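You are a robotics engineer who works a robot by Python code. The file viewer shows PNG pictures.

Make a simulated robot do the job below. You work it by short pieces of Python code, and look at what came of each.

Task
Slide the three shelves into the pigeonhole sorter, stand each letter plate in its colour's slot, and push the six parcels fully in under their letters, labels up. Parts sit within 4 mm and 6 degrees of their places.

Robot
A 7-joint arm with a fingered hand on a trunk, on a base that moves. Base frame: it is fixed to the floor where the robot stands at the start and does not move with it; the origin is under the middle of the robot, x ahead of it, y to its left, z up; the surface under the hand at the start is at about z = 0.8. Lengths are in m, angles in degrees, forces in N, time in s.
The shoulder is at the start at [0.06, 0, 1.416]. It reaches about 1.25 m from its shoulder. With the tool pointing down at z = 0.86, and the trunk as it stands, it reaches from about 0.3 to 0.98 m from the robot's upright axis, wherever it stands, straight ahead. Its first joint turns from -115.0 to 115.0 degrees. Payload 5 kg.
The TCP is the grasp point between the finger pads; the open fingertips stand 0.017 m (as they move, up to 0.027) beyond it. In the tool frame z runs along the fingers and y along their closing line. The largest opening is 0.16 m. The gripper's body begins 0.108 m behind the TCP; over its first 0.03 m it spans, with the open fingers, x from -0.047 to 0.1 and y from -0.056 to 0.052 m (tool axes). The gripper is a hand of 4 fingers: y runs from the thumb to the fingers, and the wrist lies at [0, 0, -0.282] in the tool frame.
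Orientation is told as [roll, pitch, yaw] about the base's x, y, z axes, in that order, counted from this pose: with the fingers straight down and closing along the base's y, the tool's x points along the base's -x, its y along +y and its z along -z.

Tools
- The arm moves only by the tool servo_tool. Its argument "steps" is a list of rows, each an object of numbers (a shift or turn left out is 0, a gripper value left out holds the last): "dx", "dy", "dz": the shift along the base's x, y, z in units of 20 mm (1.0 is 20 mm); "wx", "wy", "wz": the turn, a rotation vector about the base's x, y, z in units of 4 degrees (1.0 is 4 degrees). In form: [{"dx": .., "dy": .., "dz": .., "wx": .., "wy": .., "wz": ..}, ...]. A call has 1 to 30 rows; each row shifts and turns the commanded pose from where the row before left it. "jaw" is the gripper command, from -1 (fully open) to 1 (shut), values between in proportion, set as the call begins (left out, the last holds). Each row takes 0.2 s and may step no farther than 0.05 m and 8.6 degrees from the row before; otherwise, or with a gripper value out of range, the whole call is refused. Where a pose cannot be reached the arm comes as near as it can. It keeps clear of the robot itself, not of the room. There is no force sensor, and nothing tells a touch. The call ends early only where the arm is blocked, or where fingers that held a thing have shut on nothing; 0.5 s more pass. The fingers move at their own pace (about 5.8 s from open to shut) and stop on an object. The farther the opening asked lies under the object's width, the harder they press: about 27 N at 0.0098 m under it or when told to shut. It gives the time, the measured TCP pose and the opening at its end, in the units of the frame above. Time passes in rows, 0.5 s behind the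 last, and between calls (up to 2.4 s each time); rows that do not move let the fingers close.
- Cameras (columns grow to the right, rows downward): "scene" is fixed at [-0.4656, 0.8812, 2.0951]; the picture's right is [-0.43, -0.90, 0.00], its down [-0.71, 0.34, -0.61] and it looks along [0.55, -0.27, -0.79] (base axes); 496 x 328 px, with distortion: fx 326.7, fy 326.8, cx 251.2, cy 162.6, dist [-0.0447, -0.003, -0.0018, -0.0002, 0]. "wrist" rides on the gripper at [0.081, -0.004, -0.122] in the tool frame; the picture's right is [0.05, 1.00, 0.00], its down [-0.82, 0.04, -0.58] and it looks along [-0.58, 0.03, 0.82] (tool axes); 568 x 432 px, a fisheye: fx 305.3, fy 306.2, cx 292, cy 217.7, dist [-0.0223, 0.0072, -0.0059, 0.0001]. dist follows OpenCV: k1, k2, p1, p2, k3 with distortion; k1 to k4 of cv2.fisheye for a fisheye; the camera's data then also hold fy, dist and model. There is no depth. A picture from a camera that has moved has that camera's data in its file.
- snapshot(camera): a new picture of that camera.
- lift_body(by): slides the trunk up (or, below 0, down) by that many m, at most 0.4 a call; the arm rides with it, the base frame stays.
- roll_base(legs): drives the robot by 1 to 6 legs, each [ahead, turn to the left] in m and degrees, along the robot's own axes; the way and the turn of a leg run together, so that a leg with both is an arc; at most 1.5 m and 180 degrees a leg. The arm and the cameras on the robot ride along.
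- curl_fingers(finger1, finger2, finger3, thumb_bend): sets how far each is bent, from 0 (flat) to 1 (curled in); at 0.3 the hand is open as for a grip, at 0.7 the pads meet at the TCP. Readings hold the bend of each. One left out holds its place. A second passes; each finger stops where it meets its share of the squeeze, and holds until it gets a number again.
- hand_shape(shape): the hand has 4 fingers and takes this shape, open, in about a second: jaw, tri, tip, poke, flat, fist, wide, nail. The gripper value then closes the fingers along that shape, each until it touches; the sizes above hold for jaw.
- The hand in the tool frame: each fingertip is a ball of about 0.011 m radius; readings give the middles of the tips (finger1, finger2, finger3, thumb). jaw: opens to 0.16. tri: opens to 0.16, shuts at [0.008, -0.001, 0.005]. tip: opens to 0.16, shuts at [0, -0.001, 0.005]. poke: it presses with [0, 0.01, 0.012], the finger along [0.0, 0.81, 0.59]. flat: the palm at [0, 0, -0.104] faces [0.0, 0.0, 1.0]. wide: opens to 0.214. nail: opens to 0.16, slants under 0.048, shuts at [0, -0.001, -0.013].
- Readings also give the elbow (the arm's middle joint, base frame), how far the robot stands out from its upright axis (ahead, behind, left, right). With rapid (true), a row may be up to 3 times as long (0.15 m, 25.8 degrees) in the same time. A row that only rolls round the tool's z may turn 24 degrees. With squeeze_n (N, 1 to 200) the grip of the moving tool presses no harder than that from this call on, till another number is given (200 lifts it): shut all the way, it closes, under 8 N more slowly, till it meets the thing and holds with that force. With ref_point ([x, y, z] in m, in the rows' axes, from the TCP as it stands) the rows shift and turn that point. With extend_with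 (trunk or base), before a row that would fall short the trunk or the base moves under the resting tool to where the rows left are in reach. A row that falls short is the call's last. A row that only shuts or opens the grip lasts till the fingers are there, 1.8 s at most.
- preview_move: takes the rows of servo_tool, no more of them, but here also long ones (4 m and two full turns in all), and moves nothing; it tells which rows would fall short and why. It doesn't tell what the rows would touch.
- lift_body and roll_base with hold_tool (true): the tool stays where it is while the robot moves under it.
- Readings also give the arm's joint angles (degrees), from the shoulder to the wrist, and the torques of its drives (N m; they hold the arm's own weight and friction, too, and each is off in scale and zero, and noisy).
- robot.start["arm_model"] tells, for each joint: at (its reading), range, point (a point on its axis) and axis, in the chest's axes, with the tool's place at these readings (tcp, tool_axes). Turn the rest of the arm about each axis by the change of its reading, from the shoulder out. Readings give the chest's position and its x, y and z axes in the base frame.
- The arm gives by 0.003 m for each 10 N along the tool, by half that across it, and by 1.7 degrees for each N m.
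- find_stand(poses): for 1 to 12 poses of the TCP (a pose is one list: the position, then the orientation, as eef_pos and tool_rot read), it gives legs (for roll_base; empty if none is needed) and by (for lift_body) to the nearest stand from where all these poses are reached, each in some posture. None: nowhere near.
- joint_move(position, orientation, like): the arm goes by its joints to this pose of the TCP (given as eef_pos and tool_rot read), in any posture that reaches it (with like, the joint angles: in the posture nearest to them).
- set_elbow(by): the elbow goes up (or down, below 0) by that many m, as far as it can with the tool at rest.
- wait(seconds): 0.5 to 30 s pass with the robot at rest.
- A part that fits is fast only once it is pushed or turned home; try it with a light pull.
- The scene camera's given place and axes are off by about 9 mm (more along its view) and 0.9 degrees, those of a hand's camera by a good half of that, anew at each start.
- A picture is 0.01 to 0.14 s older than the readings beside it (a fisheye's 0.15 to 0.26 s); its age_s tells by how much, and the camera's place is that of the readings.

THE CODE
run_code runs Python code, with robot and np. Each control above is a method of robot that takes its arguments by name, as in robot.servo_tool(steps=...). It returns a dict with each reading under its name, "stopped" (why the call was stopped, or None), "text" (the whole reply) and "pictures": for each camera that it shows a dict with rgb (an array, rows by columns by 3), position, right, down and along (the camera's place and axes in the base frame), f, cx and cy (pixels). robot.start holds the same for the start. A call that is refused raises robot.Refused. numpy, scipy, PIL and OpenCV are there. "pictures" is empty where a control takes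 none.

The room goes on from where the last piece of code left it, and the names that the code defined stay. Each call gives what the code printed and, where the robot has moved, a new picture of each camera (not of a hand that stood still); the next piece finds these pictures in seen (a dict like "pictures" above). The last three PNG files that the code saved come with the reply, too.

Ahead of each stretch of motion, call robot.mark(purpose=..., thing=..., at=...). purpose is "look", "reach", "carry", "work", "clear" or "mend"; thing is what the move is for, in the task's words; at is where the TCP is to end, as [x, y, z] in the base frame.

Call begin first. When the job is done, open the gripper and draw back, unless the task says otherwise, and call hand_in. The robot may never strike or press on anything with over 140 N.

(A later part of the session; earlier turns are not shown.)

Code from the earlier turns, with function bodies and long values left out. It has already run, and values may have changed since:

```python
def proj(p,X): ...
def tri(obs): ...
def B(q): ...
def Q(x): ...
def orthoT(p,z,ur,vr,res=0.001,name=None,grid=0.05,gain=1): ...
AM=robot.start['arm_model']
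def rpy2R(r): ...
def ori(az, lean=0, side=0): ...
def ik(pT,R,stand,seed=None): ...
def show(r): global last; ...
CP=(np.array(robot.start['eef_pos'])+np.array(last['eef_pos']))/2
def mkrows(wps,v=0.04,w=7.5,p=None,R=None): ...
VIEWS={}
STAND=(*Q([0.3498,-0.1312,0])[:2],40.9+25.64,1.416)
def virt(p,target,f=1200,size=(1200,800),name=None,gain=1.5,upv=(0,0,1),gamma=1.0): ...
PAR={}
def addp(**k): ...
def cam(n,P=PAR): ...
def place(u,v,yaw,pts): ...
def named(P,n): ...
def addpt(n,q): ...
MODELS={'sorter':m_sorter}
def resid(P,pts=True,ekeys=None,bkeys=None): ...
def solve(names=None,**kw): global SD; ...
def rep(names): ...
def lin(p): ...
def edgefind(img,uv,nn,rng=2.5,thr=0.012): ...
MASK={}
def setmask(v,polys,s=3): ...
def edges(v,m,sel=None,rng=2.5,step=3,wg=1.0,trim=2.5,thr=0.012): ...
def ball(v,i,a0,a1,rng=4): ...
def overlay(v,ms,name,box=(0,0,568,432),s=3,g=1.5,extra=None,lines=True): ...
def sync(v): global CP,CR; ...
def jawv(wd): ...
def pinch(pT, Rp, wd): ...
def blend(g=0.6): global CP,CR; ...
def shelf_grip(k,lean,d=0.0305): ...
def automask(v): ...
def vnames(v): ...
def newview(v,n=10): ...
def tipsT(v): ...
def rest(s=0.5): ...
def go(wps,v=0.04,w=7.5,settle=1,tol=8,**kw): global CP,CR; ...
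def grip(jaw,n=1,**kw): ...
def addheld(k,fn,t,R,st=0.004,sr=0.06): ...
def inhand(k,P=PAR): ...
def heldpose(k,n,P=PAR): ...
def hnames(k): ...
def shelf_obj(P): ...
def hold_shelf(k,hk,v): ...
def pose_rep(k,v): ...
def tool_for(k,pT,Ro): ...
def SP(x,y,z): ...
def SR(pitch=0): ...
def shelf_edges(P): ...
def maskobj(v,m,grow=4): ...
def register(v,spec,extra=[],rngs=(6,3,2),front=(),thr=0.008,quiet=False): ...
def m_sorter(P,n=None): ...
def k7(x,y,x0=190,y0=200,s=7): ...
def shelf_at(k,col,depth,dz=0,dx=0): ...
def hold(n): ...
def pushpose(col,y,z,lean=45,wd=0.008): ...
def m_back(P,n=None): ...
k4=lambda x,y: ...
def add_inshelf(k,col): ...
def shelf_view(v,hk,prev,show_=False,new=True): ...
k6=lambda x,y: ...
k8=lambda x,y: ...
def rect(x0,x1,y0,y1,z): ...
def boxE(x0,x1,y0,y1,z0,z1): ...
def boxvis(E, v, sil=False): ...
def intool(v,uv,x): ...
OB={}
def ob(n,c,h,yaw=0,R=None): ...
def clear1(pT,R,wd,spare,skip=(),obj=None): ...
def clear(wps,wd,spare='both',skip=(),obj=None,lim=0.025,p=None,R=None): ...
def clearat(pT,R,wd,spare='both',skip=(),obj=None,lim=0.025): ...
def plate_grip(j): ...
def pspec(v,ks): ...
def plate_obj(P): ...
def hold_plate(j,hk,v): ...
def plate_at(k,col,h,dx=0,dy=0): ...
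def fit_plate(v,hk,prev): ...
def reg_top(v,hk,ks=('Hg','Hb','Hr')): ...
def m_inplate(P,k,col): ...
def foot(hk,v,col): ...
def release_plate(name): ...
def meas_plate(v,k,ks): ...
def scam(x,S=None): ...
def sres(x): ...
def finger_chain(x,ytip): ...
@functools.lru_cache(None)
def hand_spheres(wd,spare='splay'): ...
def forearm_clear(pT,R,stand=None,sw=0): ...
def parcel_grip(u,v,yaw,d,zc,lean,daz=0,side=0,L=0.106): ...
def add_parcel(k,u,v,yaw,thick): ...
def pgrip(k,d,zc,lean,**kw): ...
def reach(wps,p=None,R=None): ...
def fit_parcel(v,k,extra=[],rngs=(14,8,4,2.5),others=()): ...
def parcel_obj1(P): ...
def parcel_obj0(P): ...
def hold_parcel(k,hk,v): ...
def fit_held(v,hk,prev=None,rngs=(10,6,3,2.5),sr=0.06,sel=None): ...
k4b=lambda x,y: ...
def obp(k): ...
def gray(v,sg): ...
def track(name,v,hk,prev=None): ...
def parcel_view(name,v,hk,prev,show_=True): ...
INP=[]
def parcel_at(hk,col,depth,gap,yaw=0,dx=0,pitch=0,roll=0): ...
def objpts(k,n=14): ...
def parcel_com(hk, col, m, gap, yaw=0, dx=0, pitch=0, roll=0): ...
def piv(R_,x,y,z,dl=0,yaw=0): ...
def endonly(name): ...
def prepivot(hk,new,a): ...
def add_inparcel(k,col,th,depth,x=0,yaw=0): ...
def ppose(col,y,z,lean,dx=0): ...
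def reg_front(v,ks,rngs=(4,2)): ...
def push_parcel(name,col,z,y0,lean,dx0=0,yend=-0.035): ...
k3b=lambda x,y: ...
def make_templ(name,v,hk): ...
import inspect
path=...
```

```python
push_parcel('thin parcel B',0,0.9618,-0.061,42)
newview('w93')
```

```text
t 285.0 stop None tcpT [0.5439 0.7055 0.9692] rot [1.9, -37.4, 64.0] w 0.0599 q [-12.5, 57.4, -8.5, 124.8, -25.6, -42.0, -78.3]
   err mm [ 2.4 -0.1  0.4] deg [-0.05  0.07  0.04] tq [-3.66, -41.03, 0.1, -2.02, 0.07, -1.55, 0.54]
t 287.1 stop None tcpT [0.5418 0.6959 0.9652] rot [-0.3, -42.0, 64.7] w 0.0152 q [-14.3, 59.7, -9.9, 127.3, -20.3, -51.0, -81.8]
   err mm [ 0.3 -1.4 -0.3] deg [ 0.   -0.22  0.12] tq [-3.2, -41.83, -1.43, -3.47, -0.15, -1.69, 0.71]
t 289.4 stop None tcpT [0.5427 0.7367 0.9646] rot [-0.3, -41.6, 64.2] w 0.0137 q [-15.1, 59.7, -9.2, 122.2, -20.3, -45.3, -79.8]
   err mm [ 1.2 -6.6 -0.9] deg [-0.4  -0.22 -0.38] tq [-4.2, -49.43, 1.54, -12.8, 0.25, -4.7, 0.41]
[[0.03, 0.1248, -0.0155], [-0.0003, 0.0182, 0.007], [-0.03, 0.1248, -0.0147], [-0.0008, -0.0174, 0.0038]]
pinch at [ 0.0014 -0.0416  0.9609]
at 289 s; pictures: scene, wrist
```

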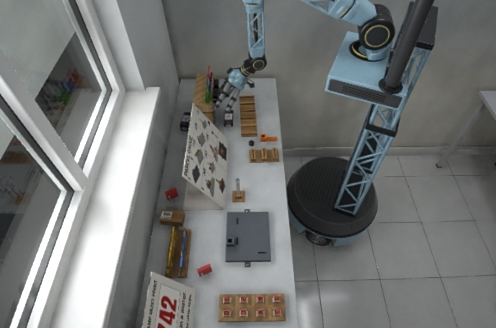

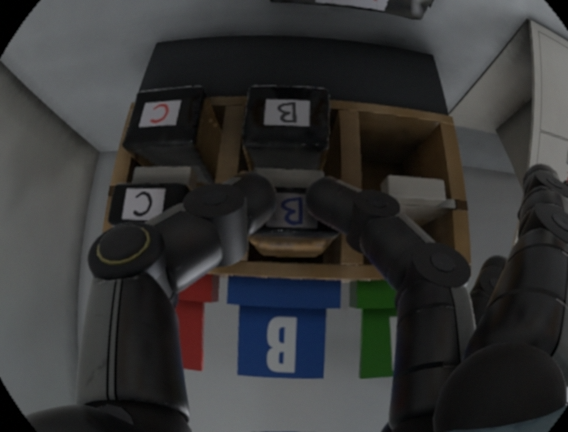

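```python
PAR['B0d']=0.0815; INP.append('B0'); ob('B0',(PAR['su'],PAR['sv']+0.029,0.9618),(0.025,0.0555,0.0135))
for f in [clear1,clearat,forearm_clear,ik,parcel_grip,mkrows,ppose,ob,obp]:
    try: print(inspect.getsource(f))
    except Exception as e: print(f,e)
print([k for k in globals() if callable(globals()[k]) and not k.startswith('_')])
for k,o in OB.items(): print(k,[np.round(x,4).tolist() if np.ndim(x)<2 else 'R' for x in o])
```

```text
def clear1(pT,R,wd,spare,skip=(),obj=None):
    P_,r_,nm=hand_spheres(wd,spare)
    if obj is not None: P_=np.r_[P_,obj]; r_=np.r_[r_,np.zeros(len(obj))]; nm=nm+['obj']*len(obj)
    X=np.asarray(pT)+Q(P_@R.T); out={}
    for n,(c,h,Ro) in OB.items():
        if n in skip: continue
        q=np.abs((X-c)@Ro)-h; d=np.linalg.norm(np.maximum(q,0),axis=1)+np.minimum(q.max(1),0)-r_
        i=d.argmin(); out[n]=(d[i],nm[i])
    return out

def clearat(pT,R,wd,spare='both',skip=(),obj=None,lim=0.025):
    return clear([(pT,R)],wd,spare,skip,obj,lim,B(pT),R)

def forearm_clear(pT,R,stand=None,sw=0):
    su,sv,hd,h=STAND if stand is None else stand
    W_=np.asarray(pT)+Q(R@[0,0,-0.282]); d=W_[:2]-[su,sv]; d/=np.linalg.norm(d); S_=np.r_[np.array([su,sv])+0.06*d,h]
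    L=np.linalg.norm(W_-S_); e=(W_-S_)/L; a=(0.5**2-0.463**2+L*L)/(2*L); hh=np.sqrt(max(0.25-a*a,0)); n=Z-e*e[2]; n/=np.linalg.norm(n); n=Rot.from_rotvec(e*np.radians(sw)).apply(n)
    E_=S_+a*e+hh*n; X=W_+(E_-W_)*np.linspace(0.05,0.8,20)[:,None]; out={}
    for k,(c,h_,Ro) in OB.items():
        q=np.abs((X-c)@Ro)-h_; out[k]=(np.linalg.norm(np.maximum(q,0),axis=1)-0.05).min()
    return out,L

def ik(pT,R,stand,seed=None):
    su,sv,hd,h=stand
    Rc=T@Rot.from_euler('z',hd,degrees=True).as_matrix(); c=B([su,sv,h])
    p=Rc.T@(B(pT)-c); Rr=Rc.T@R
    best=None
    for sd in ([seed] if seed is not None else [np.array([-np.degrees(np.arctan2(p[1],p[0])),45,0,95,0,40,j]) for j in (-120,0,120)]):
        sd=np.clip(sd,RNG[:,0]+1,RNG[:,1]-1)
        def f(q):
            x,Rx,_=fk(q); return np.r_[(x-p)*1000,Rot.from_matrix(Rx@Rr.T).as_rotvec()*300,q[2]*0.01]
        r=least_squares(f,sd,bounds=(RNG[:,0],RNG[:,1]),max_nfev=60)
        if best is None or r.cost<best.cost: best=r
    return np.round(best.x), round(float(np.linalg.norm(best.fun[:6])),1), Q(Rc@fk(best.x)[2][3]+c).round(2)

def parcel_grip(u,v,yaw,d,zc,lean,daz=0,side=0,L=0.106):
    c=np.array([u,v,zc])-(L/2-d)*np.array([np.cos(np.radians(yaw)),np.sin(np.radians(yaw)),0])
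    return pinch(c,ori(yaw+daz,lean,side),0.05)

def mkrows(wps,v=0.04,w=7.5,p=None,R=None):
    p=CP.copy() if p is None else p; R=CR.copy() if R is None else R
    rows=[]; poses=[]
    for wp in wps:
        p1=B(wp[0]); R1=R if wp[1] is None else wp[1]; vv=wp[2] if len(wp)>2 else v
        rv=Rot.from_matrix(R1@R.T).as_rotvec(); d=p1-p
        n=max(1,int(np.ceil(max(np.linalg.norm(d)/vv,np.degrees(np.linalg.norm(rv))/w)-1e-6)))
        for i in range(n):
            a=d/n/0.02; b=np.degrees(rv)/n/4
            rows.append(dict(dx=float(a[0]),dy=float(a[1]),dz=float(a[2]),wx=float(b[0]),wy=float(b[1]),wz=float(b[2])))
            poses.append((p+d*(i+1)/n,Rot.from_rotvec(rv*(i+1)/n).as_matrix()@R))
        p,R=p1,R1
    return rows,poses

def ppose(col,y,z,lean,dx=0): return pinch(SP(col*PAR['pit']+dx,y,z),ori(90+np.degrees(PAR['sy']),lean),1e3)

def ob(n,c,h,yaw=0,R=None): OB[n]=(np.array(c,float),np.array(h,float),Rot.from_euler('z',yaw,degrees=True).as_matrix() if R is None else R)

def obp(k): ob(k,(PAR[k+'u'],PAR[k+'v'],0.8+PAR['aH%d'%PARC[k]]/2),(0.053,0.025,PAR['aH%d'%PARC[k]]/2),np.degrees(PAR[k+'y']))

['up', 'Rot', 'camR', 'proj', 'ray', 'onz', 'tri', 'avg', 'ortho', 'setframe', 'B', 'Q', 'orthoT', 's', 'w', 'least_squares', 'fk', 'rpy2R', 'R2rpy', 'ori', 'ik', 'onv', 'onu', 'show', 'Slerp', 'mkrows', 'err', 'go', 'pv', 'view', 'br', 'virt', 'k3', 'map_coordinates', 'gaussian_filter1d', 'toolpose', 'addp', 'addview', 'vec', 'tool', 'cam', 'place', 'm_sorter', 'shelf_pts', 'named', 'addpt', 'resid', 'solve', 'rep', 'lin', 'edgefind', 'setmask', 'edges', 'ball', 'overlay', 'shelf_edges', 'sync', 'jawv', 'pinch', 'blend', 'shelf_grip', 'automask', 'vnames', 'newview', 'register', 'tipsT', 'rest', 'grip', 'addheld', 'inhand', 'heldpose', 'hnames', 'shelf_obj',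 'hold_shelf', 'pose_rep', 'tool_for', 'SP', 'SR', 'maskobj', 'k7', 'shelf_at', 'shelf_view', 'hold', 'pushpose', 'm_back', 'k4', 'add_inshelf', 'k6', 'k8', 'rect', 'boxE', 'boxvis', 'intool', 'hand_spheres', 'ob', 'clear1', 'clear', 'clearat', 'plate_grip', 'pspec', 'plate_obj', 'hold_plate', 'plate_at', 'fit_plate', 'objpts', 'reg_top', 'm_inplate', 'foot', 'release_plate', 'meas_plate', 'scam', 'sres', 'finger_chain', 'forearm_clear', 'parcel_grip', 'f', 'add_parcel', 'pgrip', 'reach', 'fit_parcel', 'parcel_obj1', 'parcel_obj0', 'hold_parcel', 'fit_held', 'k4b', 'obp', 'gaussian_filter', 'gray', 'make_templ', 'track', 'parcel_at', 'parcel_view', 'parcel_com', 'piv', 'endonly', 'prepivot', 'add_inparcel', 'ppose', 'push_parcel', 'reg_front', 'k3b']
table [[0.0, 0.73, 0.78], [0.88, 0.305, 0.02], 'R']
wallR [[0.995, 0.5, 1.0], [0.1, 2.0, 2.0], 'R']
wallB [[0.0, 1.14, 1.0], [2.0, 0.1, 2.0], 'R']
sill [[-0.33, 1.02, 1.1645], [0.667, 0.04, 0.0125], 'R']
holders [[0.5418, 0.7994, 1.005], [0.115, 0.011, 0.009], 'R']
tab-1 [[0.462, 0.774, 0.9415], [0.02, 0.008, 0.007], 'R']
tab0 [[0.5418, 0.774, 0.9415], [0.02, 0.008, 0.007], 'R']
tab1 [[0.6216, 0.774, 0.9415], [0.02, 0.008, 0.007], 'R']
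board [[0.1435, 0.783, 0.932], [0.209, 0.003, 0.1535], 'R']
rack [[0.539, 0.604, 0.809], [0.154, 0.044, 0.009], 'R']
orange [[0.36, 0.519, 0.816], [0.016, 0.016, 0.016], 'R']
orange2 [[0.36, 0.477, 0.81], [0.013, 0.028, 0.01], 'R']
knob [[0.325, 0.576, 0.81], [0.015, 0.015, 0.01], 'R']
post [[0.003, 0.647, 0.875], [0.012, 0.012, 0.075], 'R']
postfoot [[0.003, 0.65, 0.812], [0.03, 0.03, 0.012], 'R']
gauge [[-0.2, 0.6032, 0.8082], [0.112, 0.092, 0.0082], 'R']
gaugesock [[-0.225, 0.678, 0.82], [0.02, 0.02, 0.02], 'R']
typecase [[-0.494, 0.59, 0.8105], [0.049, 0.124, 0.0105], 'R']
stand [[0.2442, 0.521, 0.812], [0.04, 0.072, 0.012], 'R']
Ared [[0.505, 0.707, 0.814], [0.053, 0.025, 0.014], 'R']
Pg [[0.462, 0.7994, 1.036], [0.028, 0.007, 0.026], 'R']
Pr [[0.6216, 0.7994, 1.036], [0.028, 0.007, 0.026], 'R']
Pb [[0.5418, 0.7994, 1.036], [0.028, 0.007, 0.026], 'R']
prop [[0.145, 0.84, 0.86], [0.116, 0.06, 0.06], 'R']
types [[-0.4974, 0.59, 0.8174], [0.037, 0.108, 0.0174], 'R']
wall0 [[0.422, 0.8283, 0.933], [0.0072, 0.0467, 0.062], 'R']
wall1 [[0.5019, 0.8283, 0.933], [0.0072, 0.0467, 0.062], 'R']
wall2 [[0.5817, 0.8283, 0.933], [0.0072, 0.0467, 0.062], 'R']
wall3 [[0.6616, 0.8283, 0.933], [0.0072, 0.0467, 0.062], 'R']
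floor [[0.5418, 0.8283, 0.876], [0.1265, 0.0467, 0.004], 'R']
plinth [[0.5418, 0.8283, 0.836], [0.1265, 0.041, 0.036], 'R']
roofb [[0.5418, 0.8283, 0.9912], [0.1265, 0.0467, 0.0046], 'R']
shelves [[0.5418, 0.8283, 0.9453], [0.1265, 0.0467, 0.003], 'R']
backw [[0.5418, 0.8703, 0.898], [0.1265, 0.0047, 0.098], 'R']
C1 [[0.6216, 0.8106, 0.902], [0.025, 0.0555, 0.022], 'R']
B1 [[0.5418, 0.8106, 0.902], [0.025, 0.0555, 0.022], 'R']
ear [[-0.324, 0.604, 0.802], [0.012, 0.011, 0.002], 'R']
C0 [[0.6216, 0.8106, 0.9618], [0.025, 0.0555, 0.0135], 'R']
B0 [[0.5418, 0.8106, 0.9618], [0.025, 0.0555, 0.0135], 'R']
at 289 s; pictures: none, as the robot has not moved
```

```python
for v in VIEWS:
    if not v.startswith('w'): continue
    try:
        c=cam(v); uv=proj(c,np.array([B([0.539,0.604,0.81]),B([0.505,0.707,0.82]),B([0.474,0.932,0.845]),B([0.78,0.72,0.8])]))
        print(v,Q(c['position']).round(2),uv.round().astype(int).tolist())
    except Exception as e: print(v,e)
```

```text
w0 [0.43 0.51 1.37] [[309, 106], [365, 119], [458, 167], [300, 220]]
w2 [0.55 0.48 1.08] [[302, 97], [326, 186], [327, 300], [116, 179]]
w3 [0.64 0.52 1.02] [[309, 97], [257, 186], [180, 278], [28, 46]]
w4 [0.73 0.61 0.94] [[281, 195], [163, 221], [13, 241], [-10000, -10000]]
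w5 [0.68 0.61 0.91] [[292, 155], [139, 195], [-19, 229], [-10000, -10000]]
w6 [0.68 0.61 0.89] [[284, 190], [125, 225], [-28, 248], [-10000, -10000]]
w7 [0.68 0.61 0.89] [[284, 190], [125, 225], [-28, 248], [-10000, -10000]]
w8 [0.54 0.59 1.01] [[304, -104], [341, 39], [333, 209], [46, 65]]
w9 [0.55 0.6  1.01] [[308, -115], [345, 30], [336, 208], [41, 60]]
w10 [0.55 0.61 1.01] [[310, -134], [350, 12], [340, 201], [40, 49]]
w11 [0.55 0.63 1.01] [[310, -151], [351, -3], [340, 197], [30, 40]]
w12 [0.54 0.55 0.97] [[307, -103], [346, 40], [337, 173], [45, 61]]
w13 [0.54 0.61 0.97] [[-10000, -10000], [368, -28], [349, 159], [17, 25]]
w14 [0.54 0.61 0.98] [[-10000, -10000], [366, -29], [350, 159], [19, 26]]
w15 [0.66 0.56 1.01] [[417, 11], [370, 113], [289, 224], [78, 21]]
w16 [0.79 0.62 0.91] [[282, 253], [179, 270], [34, 280], [33, -19]]
w17 [0.79 0.61 0.9 ] [[281, 266], [177, 282], [32, 287], [16, -8]]
w18 [0.79 0.61 0.9 ] [[281, 269], [177, 284], [32, 290], [13, -5]]
w19 [0.62 0.6  1.02] [[432, -73], [441, 59], [397, 223], [113, 53]]
w20 [0.62 0.62 1.02] [[432, -91], [444, 44], [399, 217], [106, 42]]
w21 [0.62 0.63 1.02] [[439, -106], [452, 31], [403, 212], [101, 28]]
w22 [0.62 0.55 0.97] [[464, -61], [450, 65], [394, 181], [110, 49]]
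w23 [0.62 0.61 0.98] [[-10000, -10000], [484, 2], [410, 161], [77, -4]]
w24 [0.54 0.61 0.98] [[298, -33], [105, 41], [-66, 144], [-10000, -10000]]
w25 [0.53 0.61 0.95] [[299, -42], [81, 48], [-80, 158], [-10000, -10000]]
w26 [0.53 0.61 0.92] [[304, -53], [48, 62], [-96, 176], [-10000, -10000]]
w27 [0.53 0.61 0.95] [[304, -44], [86, 44], [-78, 155], [-10000, -10000]]
w28 [0.53 0.61 0.95] [[305, -44], [86, 45], [-79, 156], [-10000, -10000]]
w29 [0.48 0.62 1.05] [[197, -56], [243, 69], [276, 265], [12, 109]]
w30 [0.48 0.62 1.05] [[197, -56], [243, 69], [276, 265], [13, 109]]
w31 [0.49 0.63 1.05] [[200, -59], [245, 67], [278, 264], [11, 109]]
w32 [0.49 0.65 1.05] [[200, -83], [244, 41], [277, 254], [6, 92]]
w33 [0.47 0.54 0.97] [[151, -75], [234, 47], [280, 176], [5, 86]]
w34 [0.46 0.61 0.97] [[-10000, -10000], [223, -35], [280, 154], [-24, 50]]
w35 [0.17 0.57 1.02] [[290, 351], [370, 341], [510, 321], [338, 399]]
w36 [0.17 0.56 0.98] [[293, 377], [378, 366], [522, 341], [341, 416]]
w37 [0.17 0.56 1.02] [[291, 355], [371, 345], [511, 325], [338, 402]]
w38 [0.39 0.79 1.19] [[131, 147], [197, 121], [379, 105], [225, 266]]
w39 [0.39 0.78 1.19] [[128, 149], [195, 123], [379, 108], [222, 269]]
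w40 [0.39 0.79 1.17] [[123, 157], [191, 131], [384, 115], [221, 279]]
w41 [0.39 0.79 1.22] [[135, 142], [198, 117], [370, 102], [223, 259]]
w42 [0.17 0.51 1.02] [[329, 350], [406, 336], [531, 315], [362, 397]]
w43 [0.17 0.51 0.98] [[334, 374], [415, 360], [542, 333], [366, 413]]
w44 [0.54 0.78 1.19] [[118, 39], [194, 1], [394, -15], [216, 194]]
w45 [0.55 0.79 1.19] [[114, 36], [190, -2], [394, -17], [212, 194]]
w46 [0.55 0.79 1.17] [[110, 39], [188, -3], [402, -19], [213, 201]]
w47 [0.55 0.79 1.22] [[126, 35], [198, 0], [385, -15], [217, 183]]
w48 [0.17 0.45 1.02] [[370, 345], [442, 329], [552, 307], [389, 391]]
w49 [0.46 0.78 1.2 ] [[122, 95], [192, 63], [384, 46], [218, 233]]
w50 [0.46 0.78 1.19] [[116, 97], [188, 63], [385, 46], [215, 237]]
w51 [0.46 0.78 1.17] [[106, 102], [180, 66], [387, 47], [211, 244]]
w52 [0.47 0.78 1.22] [[121, 88], [189, 56], [372, 39], [214, 222]]
w53a [0.33 0.41 1.06] [[166, 150], [232, 190], [307, 255], [114, 229]]
w53 [-0.02  0.32  0.95] [[-27, 195], [14, 220], [83, 261], [-34, 213]]
w54 [-0.02  0.35  0.89] [[-44, 224], [1, 248], [75, 285], [-44, 234]]
w55 [-0.02  0.35  0.89] [[-44, 224], [1, 248], [75, 285], [-44, 234]]
w56 [-0.04  0.36  0.9 ] [[-23, 262], [22, 286], [100, 323], [-21, 275]]
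w57 [-0.04  0.4   0.9 ] [[-36, 261], [11, 286], [94, 325], [-29, 276]]
w58 [-0.04  0.4   0.9 ] [[-36, 261], [11, 286], [94, 325], [-29, 276]]
w59 [-0.04  0.4   0.93] [[-30, 246], [16, 272], [97, 314], [-25, 266]]
w60 [-0.04  0.4   0.93] [[-30, 246], [16, 272], [97, 314], [-25, 266]]
w61 [0.63 0.56 0.98] [[437, -35], [435, 101], [388, 235], [93, 106]]
w62 [0.63 0.6  0.94] [[-10000, -10000], [482, 38], [402, 174], [49, 50]]
w63 [0.63 0.62 0.87] [[-10000, -10000], [559, 36], [411, 107], [-26, 40]]
w64 [0.63 0.62 0.87] [[-10000, -10000], [559, 36], [411, 107], [-26, 41]]
w65 [0.62 0.6  0.9 ] [[-10000, -10000], [519, 57], [415, 160], [46, 35]]
w66 [0.52 0.51 0.96] [[234, -23], [272, 100], [275, 206], [14, 95]]
w67 [0.22 0.38 0.91] [[-10000, -10000], [-10000, -10000], [-56, 207], [-10000, -10000]]
w68 [0.2  0.4  0.87] [[-10000, -10000], [-10000, -10000], [-71, 230], [-10000, -10000]]
w69 [0.2  0.4  0.87] [[-10000, -10000], [-10000, -10000], [-71, 230], [-10000, -10000]]
w70 [0.2 0.4 0.9] [[-10000, -10000], [-10000, -10000], [-67, 211], [-10000, -10000]]
w71 [0.54 0.54 0.95] [[303, -64], [345, 83], [337, 202], [42, 98]]
w72 [0.54 0.61 0.91] [[-10000, -10000], [382, -3], [350, 153], [-23, 60]]
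w73 [0.54 0.61 0.91] [[-10000, -10000], [382, -3], [350, 152], [-23, 59]]
w74 [0.54 0.59 0.91] [[-10000, -10000], [377, 21], [348, 163], [-11, 65]]
w75 [-0.37  0.48  0.99] [[-10000, -10000], [-10000, -10000], [-62, 282], [-10000, -10000]]
w76 [-0.37  0.5   0.96] [[-10000, -10000], [-10000, -10000], [-74, 297], [-10000, -10000]]
w77 [-0.37  0.51  0.94] [[-10000, -10000], [-10000, -10000], [-78, 306], [-10000, -10000]]
w78 [-0.37  0.51  0.93] [[-10000, -10000], [-10000, -10000], [-78, 306], [-10000, -10000]]
w79 [-0.37  0.51  0.97] [[-10000, -10000], [-10000, -10000], [-74, 297], [-10000, -10000]]
w80 [-0.37  0.51  0.98] [[-10000, -10000], [-10000, -10000], [-73, 293], [-10000, -10000]]
w81 [-0.36  0.5   1.01] [[-10000, -10000], [-10000, -10000], [-65, 285], [-10000, -10000]]
w82 [0.62 0.53 1.02] [[411, -49], [417, 62], [384, 187], [129, 60]]
w83 [0.63 0.61 1.02] [[436, -128], [445, 2], [398, 166], [97, 7]]
w84 [0.63 0.61 1.02] [[438, -128], [447, 2], [398, 166], [97, 7]]
w85 [0.62 0.6  1.  ] [[462, -132], [464, 3], [405, 160], [98, -3]]
w86 [0.64 0.5  0.93] [[83, 76], [1, 137], [-77, 188], [-10000, -10000]]
w87 [0.62 0.49 0.87] [[18, 130], [-42, 185], [-97, 220], [-10000, -10000]]
w88 [0.62 0.49 0.87] [[18, 132], [-42, 187], [-96, 221], [-10000, -10000]]
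w89 [0.62 0.49 0.91] [[52, 79], [-22, 147], [-89, 197], [-10000, -10000]]
w90 [0.55 0.53 1.02] [[301, -61], [332, 55], [329, 185], [71, 69]]
w91 [0.54 0.6  1.02] [[306, -155], [346, -16], [337, 165], [37, 26]]
w92 [0.54 0.6  1.02] [[303, -155], [344, -16], [336, 165], [35, 29]]
w93 [0.54 0.6  1.  ] [[315, -168], [358, -23], [346, 155], [38, 20]]
at 289 s; pictures: none, as the robot has not moved
```

```python
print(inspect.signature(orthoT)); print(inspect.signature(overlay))
_=virt(cam('w53a'),(0.58,0.66,0.81),f=1200,size=(1200,800),name='a.png',gain=1.8)
_=virt(cam('w44'),(0.6,0.66,0.81),f=1000,size=(1200,800),name='b.png',gain=1.8,upv=(0,1,0))
_=virt(cam('w45'),(0.48,0.93,0.83),f=1100,size=(1200,800),name='c.png',gain=2.2,upv=(0,1,0))
```

```text
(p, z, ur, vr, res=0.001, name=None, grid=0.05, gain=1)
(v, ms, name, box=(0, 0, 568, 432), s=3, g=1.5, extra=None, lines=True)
at 289 s; pictures: a.png, b.png, c.png
```

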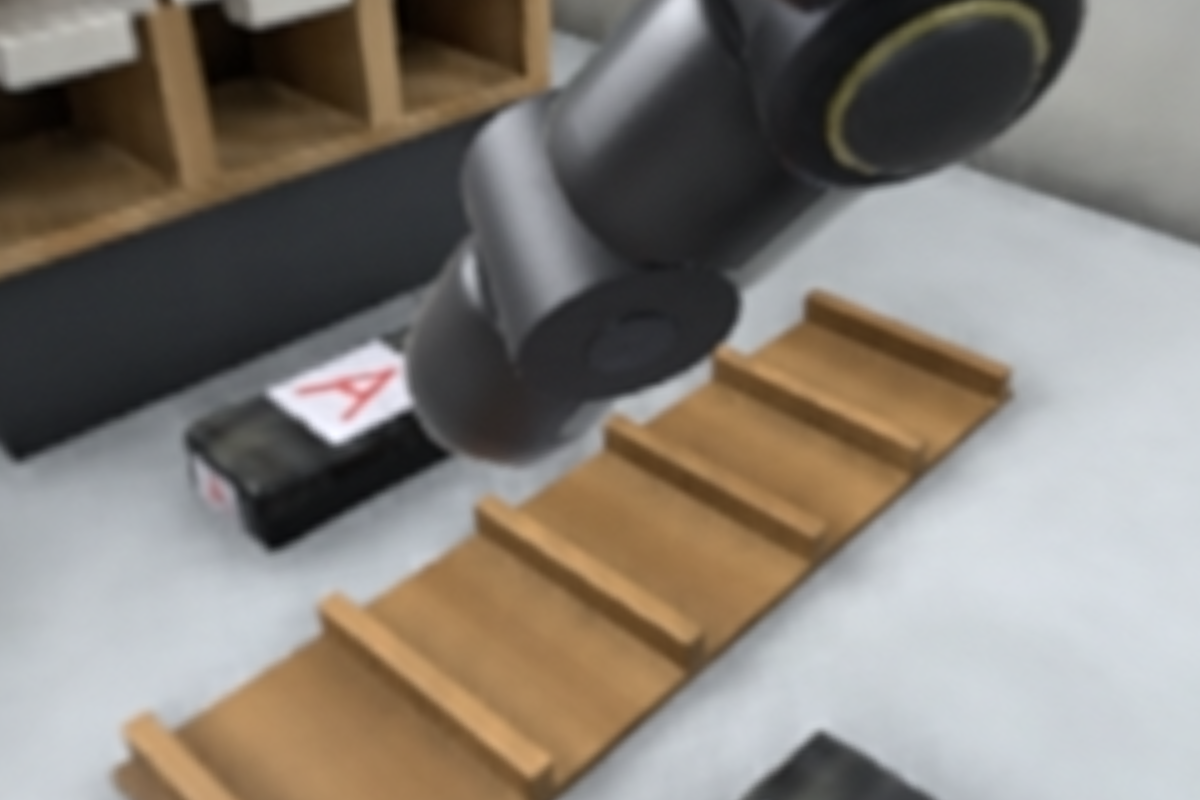

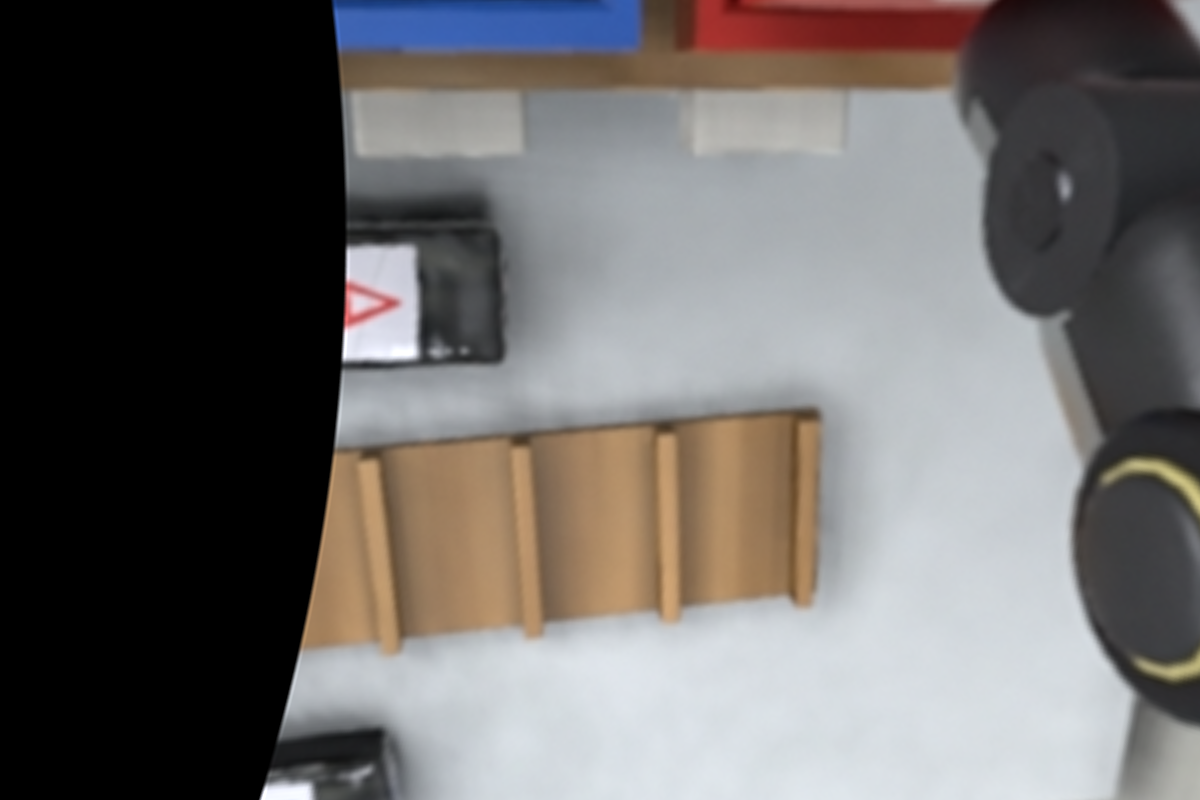

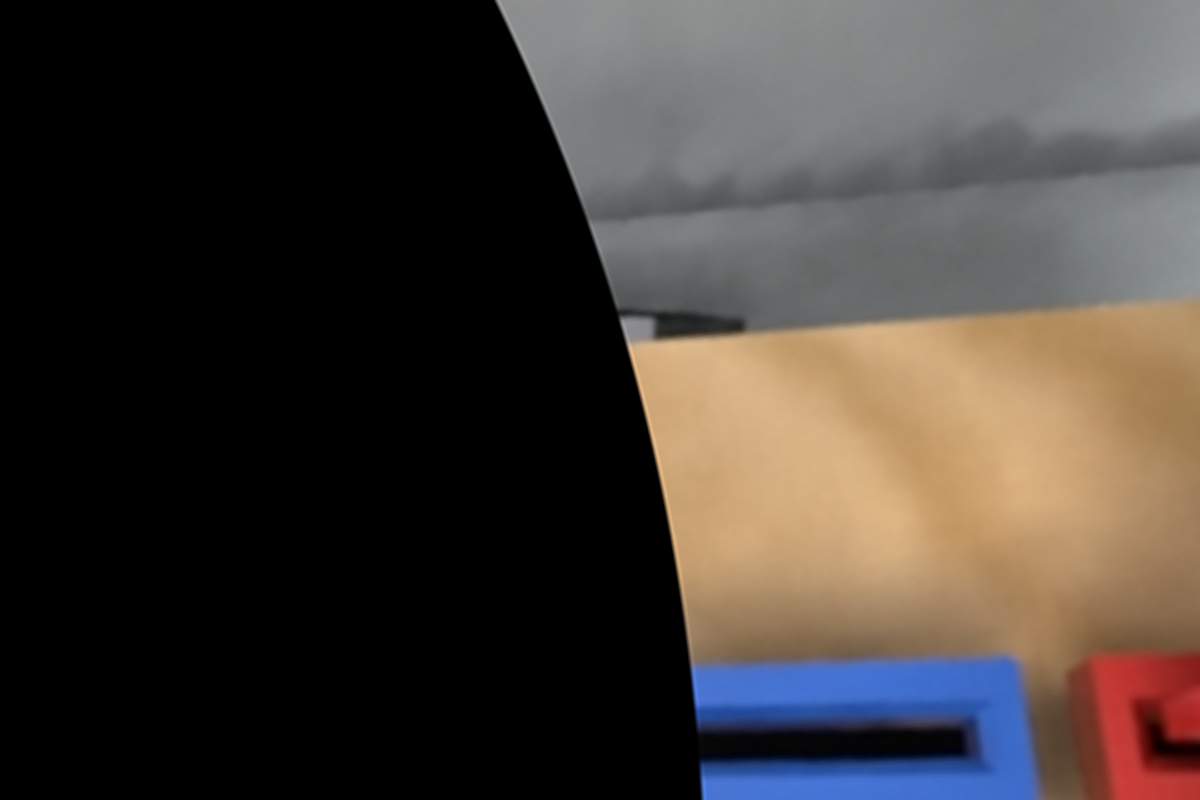

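```python
va=virt(cam('w53a'),(0.58,0.66,0.81),f=1200,size=(1200,800)); vb=virt(cam('w44'),(0.6,0.66,0.81),f=1000,size=(1200,800),upv=(0,1,0))
for a,b in [((808,293),(799,416)),((820,289),(819,414)),((1000,376),(793,604)),((1011,369),(812,603)),((716,351),(659,431)),((912,452),(662,621)),((607,422),(512,443)),((811,531),(525,637)),((477,502),(360,458)),((686,645),(383,654))]:
    o=tri([(va,a),(vb,b)]); print(o if not isinstance(o,tuple) else (Q(o[0]),o[1]))
```

```text
(array([0.6847, 0.6493, 0.8153]), [array([-4.8,  2.3]), array([4. , 3.3])])
(array([0.6937, 0.6494, 0.8136]), [array([-4. ,  1.9]), array([3.3, 2.7])])
(array([0.686 , 0.5627, 0.8163]), [array([-2.4,  1.3]), array([1.6, 1.5])])
(array([0.6946, 0.5626, 0.8157]), [array([-1.1,  0.6]), array([0.7, 0.7])])
(array([0.6249, 0.6463, 0.8161]), [array([-4.6,  1.8]), array([3.6, 2.7])])
(array([0.6264, 0.5599, 0.816 ]), [array([-0.2,  0.1]), array([0.1, 0.1])])
(array([0.5651, 0.6441, 0.8154]), [array([-5.3,  1.6]), array([3.9, 2.6])])
(array([0.5673, 0.5581, 0.8185]), [array([-3. ,  1.2]), array([1.8, 1.4])])
(array([0.5054, 0.6417, 0.8165]), [array([-5.4,  1.2]), array([3.9, 2.1])])
(array([0.5077, 0.5545, 0.8168]), [array([-2.3,  0.7]), array([1.3, 0.8])])
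at 289 s; pictures: none, as the robot has not moved
```

```python
vs=['w38','w49','w66','w44','w90','w33']
for rg in (6,3,2):
    for v in vs: edges(v,'Ared',sel=boxvis(MODELS['Ared'](PAR,v),v,True),rng=rg,trim=4,thr=0.02,wg=0.6)
    solve(['Aredu','Aredv','Aredy'],pts=False,ekeys=[(v,'Ared') for v in vs],bkeys=[])
print(PAR['Aredu'],PAR['Aredv'],np.degrees(PAR['Aredy'])); obp('Ared')
vs=['w38','w39','w40','w41','w49','w52','w0']
for rg in (5,3,2):
    ok=[]
    for v in vs:
        m=MASK[v].copy() if v in MASK else np.zeros((432,568),np.uint8); MASK[v]=m|maskobj(v,'roof',4)
        n=edges(v,'Ablue',sel=boxvis(MODELS['Ablue'](PAR,v),v,True),rng=rg,trim=4,thr=0.01,wg=0.6); MASK[v]=m
        if n: ok.append(v)
    solve(['Ablueu','Abluev','Abluey'],pts=False,ekeys=[(v,'Ablue') for v in ok],bkeys=[])
print(PAR['Ablueu'],PAR['Abluev'],np.degrees(PAR['Abluey']))
addp(ku=(0.5405,0.005),kv=(0.6003,0.005),ky=(np.radians(1.5),0.03),kz=(0.816,0.003))
MODELS['rack']=lambda P,n: place(P['ku'],P['kv'],P['ky'],sum([rect(x-0.004,x+0.004,-0.0435,0.0435,P['kz']) for x in np.arange(-0.15,0.151,0.06)],[]))
overlay('w39',['Ared','Ablue','rack','roof','corner'],'a.png',(60,20,500,260),3,g=2)
overlay('w66',['Ared','rack'],'b.png',(100,0,460,180),3,g=2)
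```

```text
rms 1.072 300
rms 0.833 287
rms 0.53 232
0.5070863822292849 0.7080091908647006 179.61203258604547
rms 0.66 129
rms 0.521 135
rms 0.484 132
0.47597602269528544 0.9331518622443051 -9.023250007107565
at 289 s; pictures: a.png, b.png
```

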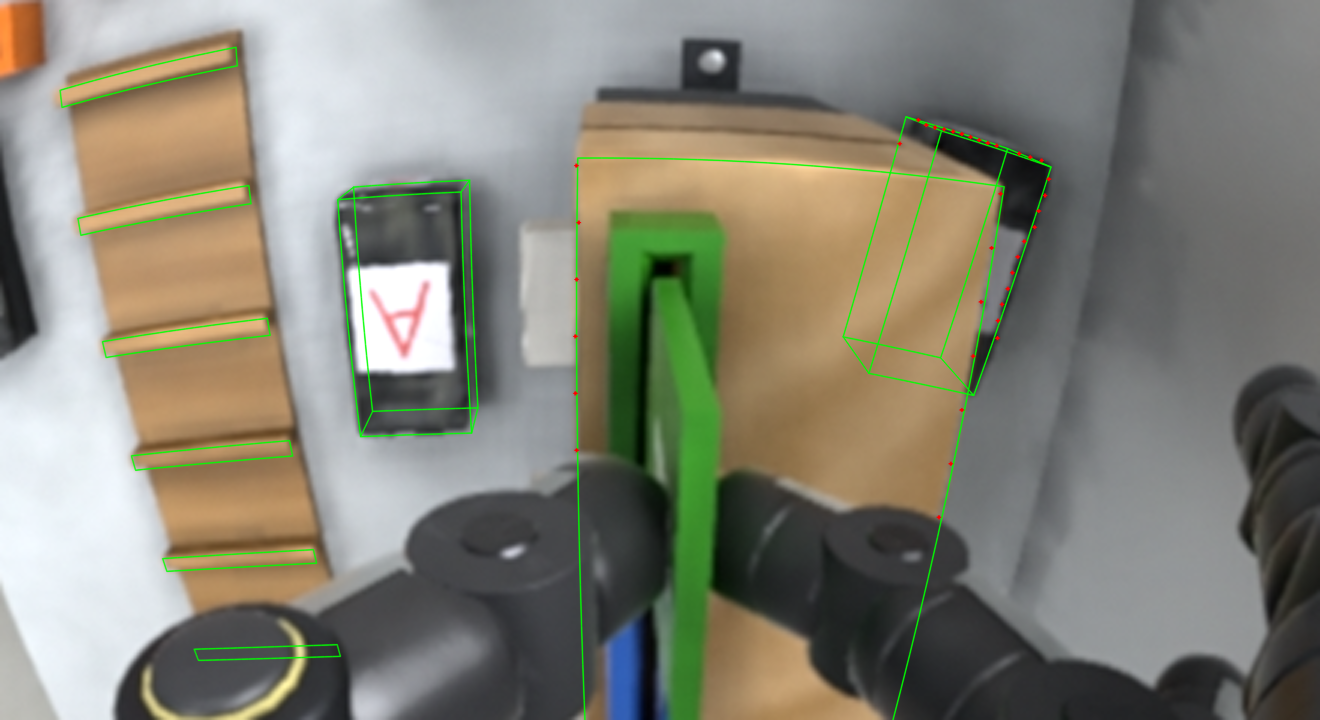

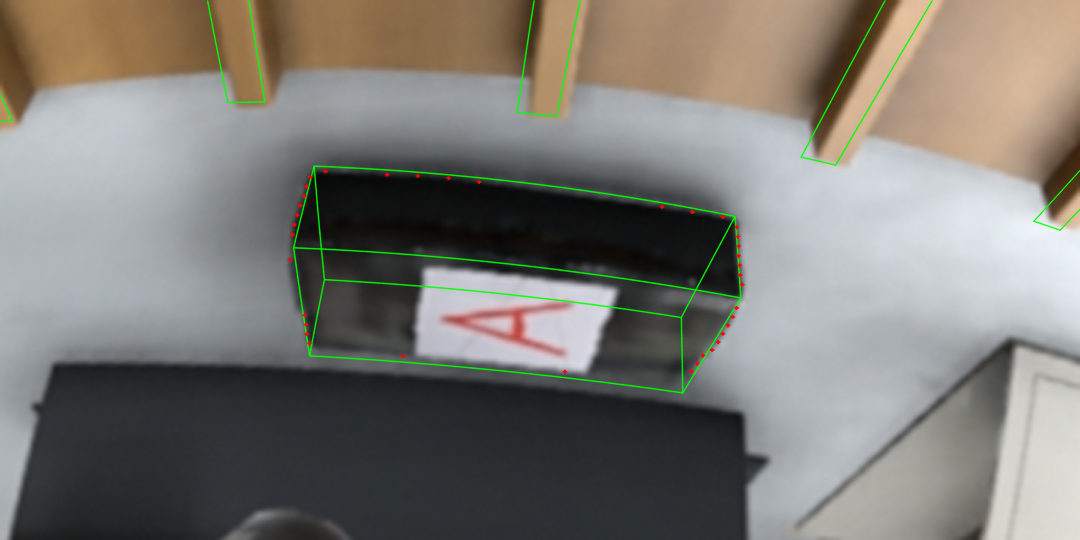

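```python
RACK0=OB.pop('rack')
PAR['ku']=0.5398
for i,x in enumerate(np.arange(-0.15,0.151,0.06)):
    c=Q(place(PAR['ku'],PAR['kv'],PAR['ky'],(x,0,0.808))); ob('rib%d'%i,c,(0.004,0.044,0.008),1.5)
ob('rackb',(PAR['ku'],PAR['kv'],0.802),(0.154,0.044,0.002),1.5)
obp('Ablue')
from scipy.optimize import differential_evolution
def best_grip(k,bounds,spares,wd=0.060,skip=(),flip=0,tabl=0.002,show_=True):
    def pose(x): return parcel_grip(PAR[k+'u'],PAR[k+'v'],np.degrees(PAR[k+'y'])+flip,x[0],x[1],x[2],daz=x[3],side=x[4],L=2*PAR['aL'])
    near=[n for n,(c,h,_) in OB.items() if np.linalg.norm(np.maximum(np.abs(c-[PAR[k+'u'],PAR[k+'v'],0.85])-h,0))>0.4]
    def f(x):
        p,R=pose(x); m=1
        for sp in spares:
            for n,(d,_) in clear1(p,R,wd,sp,skip=tuple(skip)+(k,)+tuple(near)).items():
                m=min(m,d if n!='table' else (d-tabl)*10+0.012)
        return -m
    o=differential_evolution(f,bounds,maxiter=25,popsize=8,seed=1,polish=False)
    print(spares,flip,o.x.round(4),round(-o.fun*1000,1))
    for sp in spares: clearat(*pose(o.x),wd,sp,skip=(k,),lim=0.016)
    return o.x
for dz in (5,12):
    print('daz lim',dz)
    for sp in (['splay'],['splay','hold'],[0.069]):
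        best_grip('Ared',[(0.013,0.025),(0.815,0.8185),(5,60),(-dz,dz),(-5,5)],sp)
    best_grip('Ared',[(0.013,0.025),(0.815,0.8185),(0,60),(-dz,dz),(-5,5)],[(0.125,0.05)],flip=180)
```

```text
daz lim 5
['splay'] 0 [ 0.0132  0.8177 22.2325 -4.8781 -2.6618] -5.8
clear: B1 -6(thumb@1.0), C1 -6(thumb@1.0), wall2 -5(thumb@1.0), floor -5(thumb@1.0), rib3 -5(f1@1.0), B0 -4(palm@1.0), C0 -1(palm@1.0), plinth 1(thumb@1.0), table 5(f2@1.0), tab0 6(palm@1.0), rackb 7(f1@1.0), tab1 10(palm@1.0)
['splay', 'hold'] 0 [ 0.0237  0.8183 26.2934 -4.6166  0.3772] -8.2
clear: B1 -8(thumb@1.0), B0 -8(palm@1.0), floor -8(thumb@1.0), C0 -8(palm@1.0), wall2 -6(thumb@1.0), C1 -6(palm@1.0), plinth -2(thumb@1.0), rib3 0(f1@1.0), tab0 0(palm@1.0), tab1 3(palm@1.0), table 5(thumb@1.0), rackb 11(f1@1.0), shelves 16(palm@1.0)
clear: B1 -8(thumb@1.0), B0 -8(palm@1.0), floor -8(thumb@1.0), C0 -8(palm@1.0), rib3 -6(f1@1.0), wall2 -6(thumb@1.0), C1 -6(palm@1.0), rackb -4(f1@1.0), plinth -2(thumb@1.0), table -0(f1@1.0), tab0 0(palm@1.0), tab1 3(palm@1.0), rib2 11(f3@1.0), shelves 16(palm@1.0)
[0.069] 0 [ 0.013   0.8179 15.3879 -3.3051 -0.0199] -11.9
clear: rib3 -12(f1@1.0), B0 -12(palm@1.0), B1 -12(thumb@1.0), floor -9(thumb@1.0), C0 -9(palm@1.0), C1 -7(palm@1.0), wall2 -6(thumb@1.0), rackb -4(f1@1.0), plinth -3(thumb@1.0), tab0 -1(palm@1.0), table -0(f1@1.0), rib2 -0(f3@1.0), tab1 2(palm@1.0), roofb 15(palm@1.0), shelves 15(palm@1.0)
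[(0.125, 0.05)] 180 [ 0.013   0.8152 37.3658  4.9999  0.2641] -14.9
clear: plinth -15(f1@1.0), floor -2(f3@1.0), table 2(thumb@1.0), wall0 3(f2@1.0), board 6(palm@1.0), rib1 10(thumb@1.0), rackb 13(thumb@1.0)
daz lim 12
['splay'] 0 [  0.0229   0.8154  25.0094 -11.2678  -1.48  ] -2.7
clear: B1 -3(thumb@1.0), C1 -3(thumb@1.0), wall2 -3(thumb@1.0), floor -2(thumb@1.0), B0 -2(palm@1.0), C0 2(palm@1.0), plinth 3(thumb@1.0), table 3(thumb@1.0), rackb 5(f1@1.0), rib3 6(f1@1.0), tab0 7(palm@1.0), rib2 15(f2@1.0), tab1 15(palm@1.0)
['splay', 'hold'] 0 [  0.0246   0.8183  25.5032 -11.9994   0.4319] -4.3
clear: C1 -4(thumb@1.0), B0 -4(palm@1.0), wall2 -4(thumb@1.0), floor -4(thumb@1.0), B1 -3(thumb@1.0), C0 -2(palm@1.0), plinth 2(thumb@1.0), tab0 3(palm@1.0), table 5(thumb@1.0), tab1 12(palm@1.0), rackb 12(f1@1.0), rib3 12(f1@1.0), rib2 15(f2@1.0)
clear: C1 -4(thumb@1.0), B0 -4(palm@1.0), wall2 -4(thumb@1.0), floor -4(thumb@1.0), rackb -4(f1@1.0), B1 -3(thumb@1.0), C0 -2(palm@1.0), table 0(f1@1.0), plinth 2(thumb@1.0), tab0 3(palm@1.0), rib3 6(f1@1.0), tab1 12(palm@1.0), rib2 15(f3@1.0)
[0.069] 0 [  0.0187   0.818   21.7592 -11.1995   2.9368] -7.7
clear: B0 -8(palm@1.0), C0 -8(palm@1.0), C1 -7(thumb@1.0), wall2 -7(thumb@1.0), floor -7(thumb@1.0), tab0 -4(palm@1.0), rackb -4(f1@1.0), rib3 -4(f1@1.0), plinth -2(thumb@1.0), B1 -1(thumb@1.0), table 0(f1@1.0), tab1 4(palm@1.0), rib2 7(f3@1.0), shelves 12(palm@1.0), roofb 13(palm@1.0)
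[(0.125, 0.05)] 180 [ 0.013   0.8157 35.6169 11.9892  0.7253] -0.5
clear: plinth -1(f1@1.0), floor 0(f3@1.0), table 2(thumb@1.0), wall0 6(f3@1.0), rib1 12(thumb@1.0), rackb 13(thumb@1.0), board 13(f1@1.0)
at 289 s; pictures: none, as the robot has not moved
```

```python
def egrip(k,zc,az,lean,dv=0): return pinch((PAR[k+'u'],PAR[k+'v']+dv,zc),ori(az,lean),0.11)
q0=np.array(last['joint angles'] if 'joint angles' in last else last['joints'],float) if True else None
print(last.keys()); print(q0)
for lean in (10,15,20,25):
    g=egrip('Ared',0.818,89.6,lean); print(lean,ik(*g,STAND,q0)); clearat(*g,0.128,'splay',lim=0.03); clearat(*g,0.11,'hold',skip=('Ared',),lim=0.02)
for az in (90,135,180,225,270):
    for lean in (0,20,35):
        g=pinch((0.48,0.6,0.835),ori(az,lean),0.11); print(az,lean,ik(*g,STAND,np.array([-10,60,0,125,0,-30,-80+(az-90)])))
for az in (90,180,270):
    g=egrip('Ablue',0.833,az,0); print(az,ik(*g,STAND))
g=egrip('Ablue',0.833,270,0); clearat(*g,0.13,'splay',lim=0.03); print(forearm_clear(*g)[1])
```

```text
dict_keys(['stopped', 'text', 'time_s', 'eef_pos', 'tool_rot', 'grip_width', 'shape', 'bend', 'fingertips', 'joint angles', 'joint torques', 'elbow', "joints allow a turn about the tool's z of", 'trunk travel left (down, up)', 'robot x, y, heading', 'stands out', 'chest position', 'chest axes', 'pictures'])
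[-15.1  59.7  -9.2 122.2 -20.3 -45.3 -79.8]
10 (array([  -8.,   95.,  -17.,  127.,    7.,  -96., -143.]), 0.0, array([0.52, 0.55, 1.55]))
clear: table 5(thumb@1.0), Ared 8(thumb@1.0), board 19(f3@1.0), B0 21(palm@1.0), B1 26(palm@1.0), rib0 29(f1@1.0)
clear: table 5(thumb@1.0)
15 (array([  -2.,   96.,  -10.,  130.,   14., -105., -155.]), 0.0, array([0.57, 0.54, 1.54]))
clear: table 5(thumb@1.0), Ared 8(thumb@1.0), board 19(f3@1.0), rib0 26(f1@1.0)
clear: table 4(f1@1.0)
20 (array([   6.,   99.,   -2.,  133.,   14., -115., -162.]), 0.0, array([0.63, 0.52, 1.53]))
clear: table 5(thumb@1.0), Ared 8(thumb@1.0), board 19(f3@1.0), rib0 24(f1@1.0), rackb 30(f1@1.0)
clear: table 1(f1@1.0)
25 (array([  -1.,   97.,  -11.,  133.,  -11., -115., -132.]), 13.8, array([0.57, 0.54, 1.54]))
clear: table 5(thumb@1.0), Ared 8(thumb@1.0), board 19(f3@1.0), rib0 22(f1@1.0), rackb 28(f1@1.0)
clear: table -1(f1@1.0)
90 0 (array([  -4.,   92.,  -10.,  137., -100.,  -85.,  -37.]), 0.0, array([0.55, 0.54, 1.58]))
90 20 (array([  -3.,   93.,  -14.,  145.,  -11., -115., -129.]), 29.2, array([0.55, 0.54, 1.57]))
90 35 (array([  26.,  101.,    6.,  143.,  -11., -115., -158.]), 92.4, array([0.76, 0.42, 1.51]))
135 0 (array([ -1.,  93.,  -8., 137., -98., -82., -86.]), 0.0, array([0.57, 0.53, 1.57]))
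135 20 (array([  13.,   96.,   -4.,  142.,  -29., -106., -170.]), 0.0, array([0.67, 0.49, 1.55]))
135 35 (array([  26.,  102.,   -0.,  142.,  -60., -113., -153.]), 0.0, array([0.76, 0.42, 1.5 ]))
180 0 (array([-15.,  92., -22., 137.,  12., -92., 127.]), 0.0, array([0.47, 0.56, 1.58]))
180 20 (array([  1.,  94., -16., 132.,  39., -76.,  87.]), 0.0, array([0.59, 0.53, 1.56]))
180 35 (array([  7.,  99., -16., 126.,  39., -60.,  82.]), 0.0, array([0.64, 0.51, 1.52]))
225 0 (array([-13.,  92., -19., 137., -79., -91., 172.]), 0.0, array([0.48, 0.55, 1.58]))
225 20 (array([  2.,  96.,  -8., 124., -20., -66., 104.]), 0.0, array([0.59, 0.53, 1.54]))
225 35 (array([  3., 102., -10., 112.,  -9., -46.,  91.]), 0.0, array([0.61, 0.54, 1.49]))
270 0 (array([ -10.,   92.,  -16.,  137., -101.,  -88.,  148.]), 0.0, array([0.5 , 0.55, 1.58]))
270 20 (array([ -1.,  98.,  -3., 122., -51., -56.,  93.]), 0.0, array([0.57, 0.54, 1.53]))
270 35 (array([ -2., 105.,  -1., 109., -44., -35.,  85.]), 0.0, array([0.56, 0.56, 1.47]))
90 (array([  -8.,  112.,   -0.,   76.,  -40.,  -48., -103.]), 0.0, array([0.51, 0.58, 1.41]))
180 (array([-11., 112.,  -5.,  75., -34., -47., 165.]), 0.0, array([0.49, 0.58, 1.41]))
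270 (array([ -9., 112.,  -0.,  76., -42., -48.,  79.]), 0.0, array([0.51, 0.58, 1.41]))
clear: wallB 7(cam@1.0), Ablue 8(thumb@1.0), backw 10(palm@1.0), wall0 10(palm@1.0), wall1 10(palm@1.0), roofb 10(palm@1.0), shelves 11(palm@1.0), floor 16(f3@1.0), wall2 16(f3@1.0), B0 19(palm@1.0), table 20(thumb@1.0), plinth 22(f3@1.0), B1 24(f3@1.0), C1 30(f3@1.0)
0.8959119890556133
at 289 s; pictures: none, as the robot has not moved
```

```python
q0=np.array(AM['at'],float)
qn=np.array(last['joint angles'],float)
print('check',ik(Q(np.array(last['eef_pos'])),rpy2R(last['tool_rot']),STAND,qn),qn)
for lean in (10,15,20,25):
    g=egrip('Ared',0.818,89.6,lean); print(lean,ik(*g,STAND,qn))
for az in (90,135,180,225,270):
    for lean in (0,20,35):
        g=pinch((0.48,0.6,0.835),ori(az,lean),0.11); print(az,lean,ik(*g,STAND,np.array([-10,60,0,125,0,-30,-80+(az-90)])))
for az in (90,180,270):
    g=egrip('Ablue',0.833,az,0); print(az,ik(*g,STAND))
import builtins
used=set()
for n_,f_ in list(globals().items()):
    if inspect.isfunction(f_) and f_.__globals__ is globals():
        def names(c):
            s_=set(c.co_names)
            for k_ in c.co_consts:
                if inspect.iscode(k_): s_|=names(k_)
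            return s_
        used|={x_ for x_ in names(f_.__code__) if x_ in globals() and not callable(globals()[x_]) and not inspect.ismodule(globals()[x_])}
print(sorted(used))
```

```text
check (array([ -6.,  59.,  -0., 122., -16., -43., -91.]), 0.0, array([0.53, 0.52, 1.64])) [-15.1  59.7  -9.2 122.2 -20.3 -45.3 -79.8]
10 (array([-12.,  69.,  -0., 104., -47.,  -4., -54.]), 0.0, array([0.49, 0.56, 1.55]))
15 (array([-13.,  69.,  -1., 107., -23., -12., -77.]), 0.0, array([0.49, 0.56, 1.55]))
20 (array([-11.,  70.,  -0., 109., -15., -19., -87.]), 0.0, array([0.5 , 0.56, 1.55]))
25 (array([-11.,  71.,  -0., 111., -13., -27., -89.]), 0.0, array([0.5 , 0.56, 1.54]))
90 0 (array([ -13.,   66.,    0.,  114.,   40.,    1., -140.]), 0.0, array([0.48, 0.55, 1.58]))
90 20 (array([-11.,  68.,  -0., 124.,  -9., -32., -93.]), 0.0, array([0.5 , 0.56, 1.56]))
90 35 (array([ -9.,  74.,  -0., 128., -11., -57., -96.]), 0.0, array([0.52, 0.56, 1.51]))
135 0 (array([-12.,  66.,   3., 114., -52.,   2., -93.]), 0.0, array([0.49, 0.55, 1.58]))
135 20 (array([-13.,  68.,  -9., 119., -59., -30., -91.]), 0.0, array([0.49, 0.56, 1.56]))
135 35 (array([ -4.,  72.,  -7., 119., -61., -46., -99.]), 0.0, array([0.56, 0.55, 1.53]))
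180 0 (array([  3.,  69.,  19., 113.,  90., -18.,  71.]), 0.0, array([0.6 , 0.52, 1.56]))
180 20 (array([ -4.,  68.,  -0., 109.,  61.,  21., 100.]), 0.0, array([0.56, 0.54, 1.56]))
180 35 (array([  2.,  72.,  -0., 102.,  57.,  38.,  99.]), 0.0, array([0.61, 0.53, 1.53]))
225 0 (array([-16.,  66.,  -1., 114.,  23.,   1., 104.]), 0.0, array([0.46, 0.56, 1.58]))
225 20 (array([ -9.,  69.,  -0., 101.,  19.,  29., 102.]), 0.0, array([0.52, 0.56, 1.55]))
225 35 (array([ -6.,  75.,  -0.,  89.,  19.,  50., 100.]), 0.0, array([0.54, 0.56, 1.5 ]))
270 0 (array([-15.,  66.,  -0., 114., -67.,   0., 149.]), 0.0, array([0.47, 0.56, 1.58]))
270 20 (array([-16.,  70.,  -0.,  99.,  -7.,  31.,  89.]), 0.0, array([0.46, 0.57, 1.55]))
270 35 (array([-17.,  76.,  -0.,  85.,  -6.,  53.,  88.]), 0.0, array([0.45, 0.58, 1.49]))
90 (array([-18.,  84.,  -0.,  52.,   1.,  44., -97.]), 0.0, array([0.45, 0.59, 1.42]))
180 (array([-24.,  85., -13.,  51.,  18.,  46., 166.]), 0.0, array([0.4 , 0.59, 1.42]))
270 (array([-18.,  84.,   0.,  53.,  -1.,  43.,  86.]), 0.0, array([0.44, 0.59, 1.43]))
['AM', 'AX', 'BOBS', 'CP', 'CR', 'EOBS', 'HELD', 'HE_R', 'HE_t', 'INP', 'LG', 'LOG', 'MASK', 'MODELS', 'OB', 'OBS', 'PAR', 'PARC', 'PE', 'PRI', 'PT', 'R0', 'RNG', 'S0', 'SD', 'SH', 'SIG', 'STAND', 'T', 'TEMPL', 'TH', 'U', 'V', 'VIEWS', 'Z', 'ZR', 'c_', 'last', 'pc', 'q0', 'robot', 'sobs', 'x']
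at 289 s; pictures: none, as the robot has not moved
```

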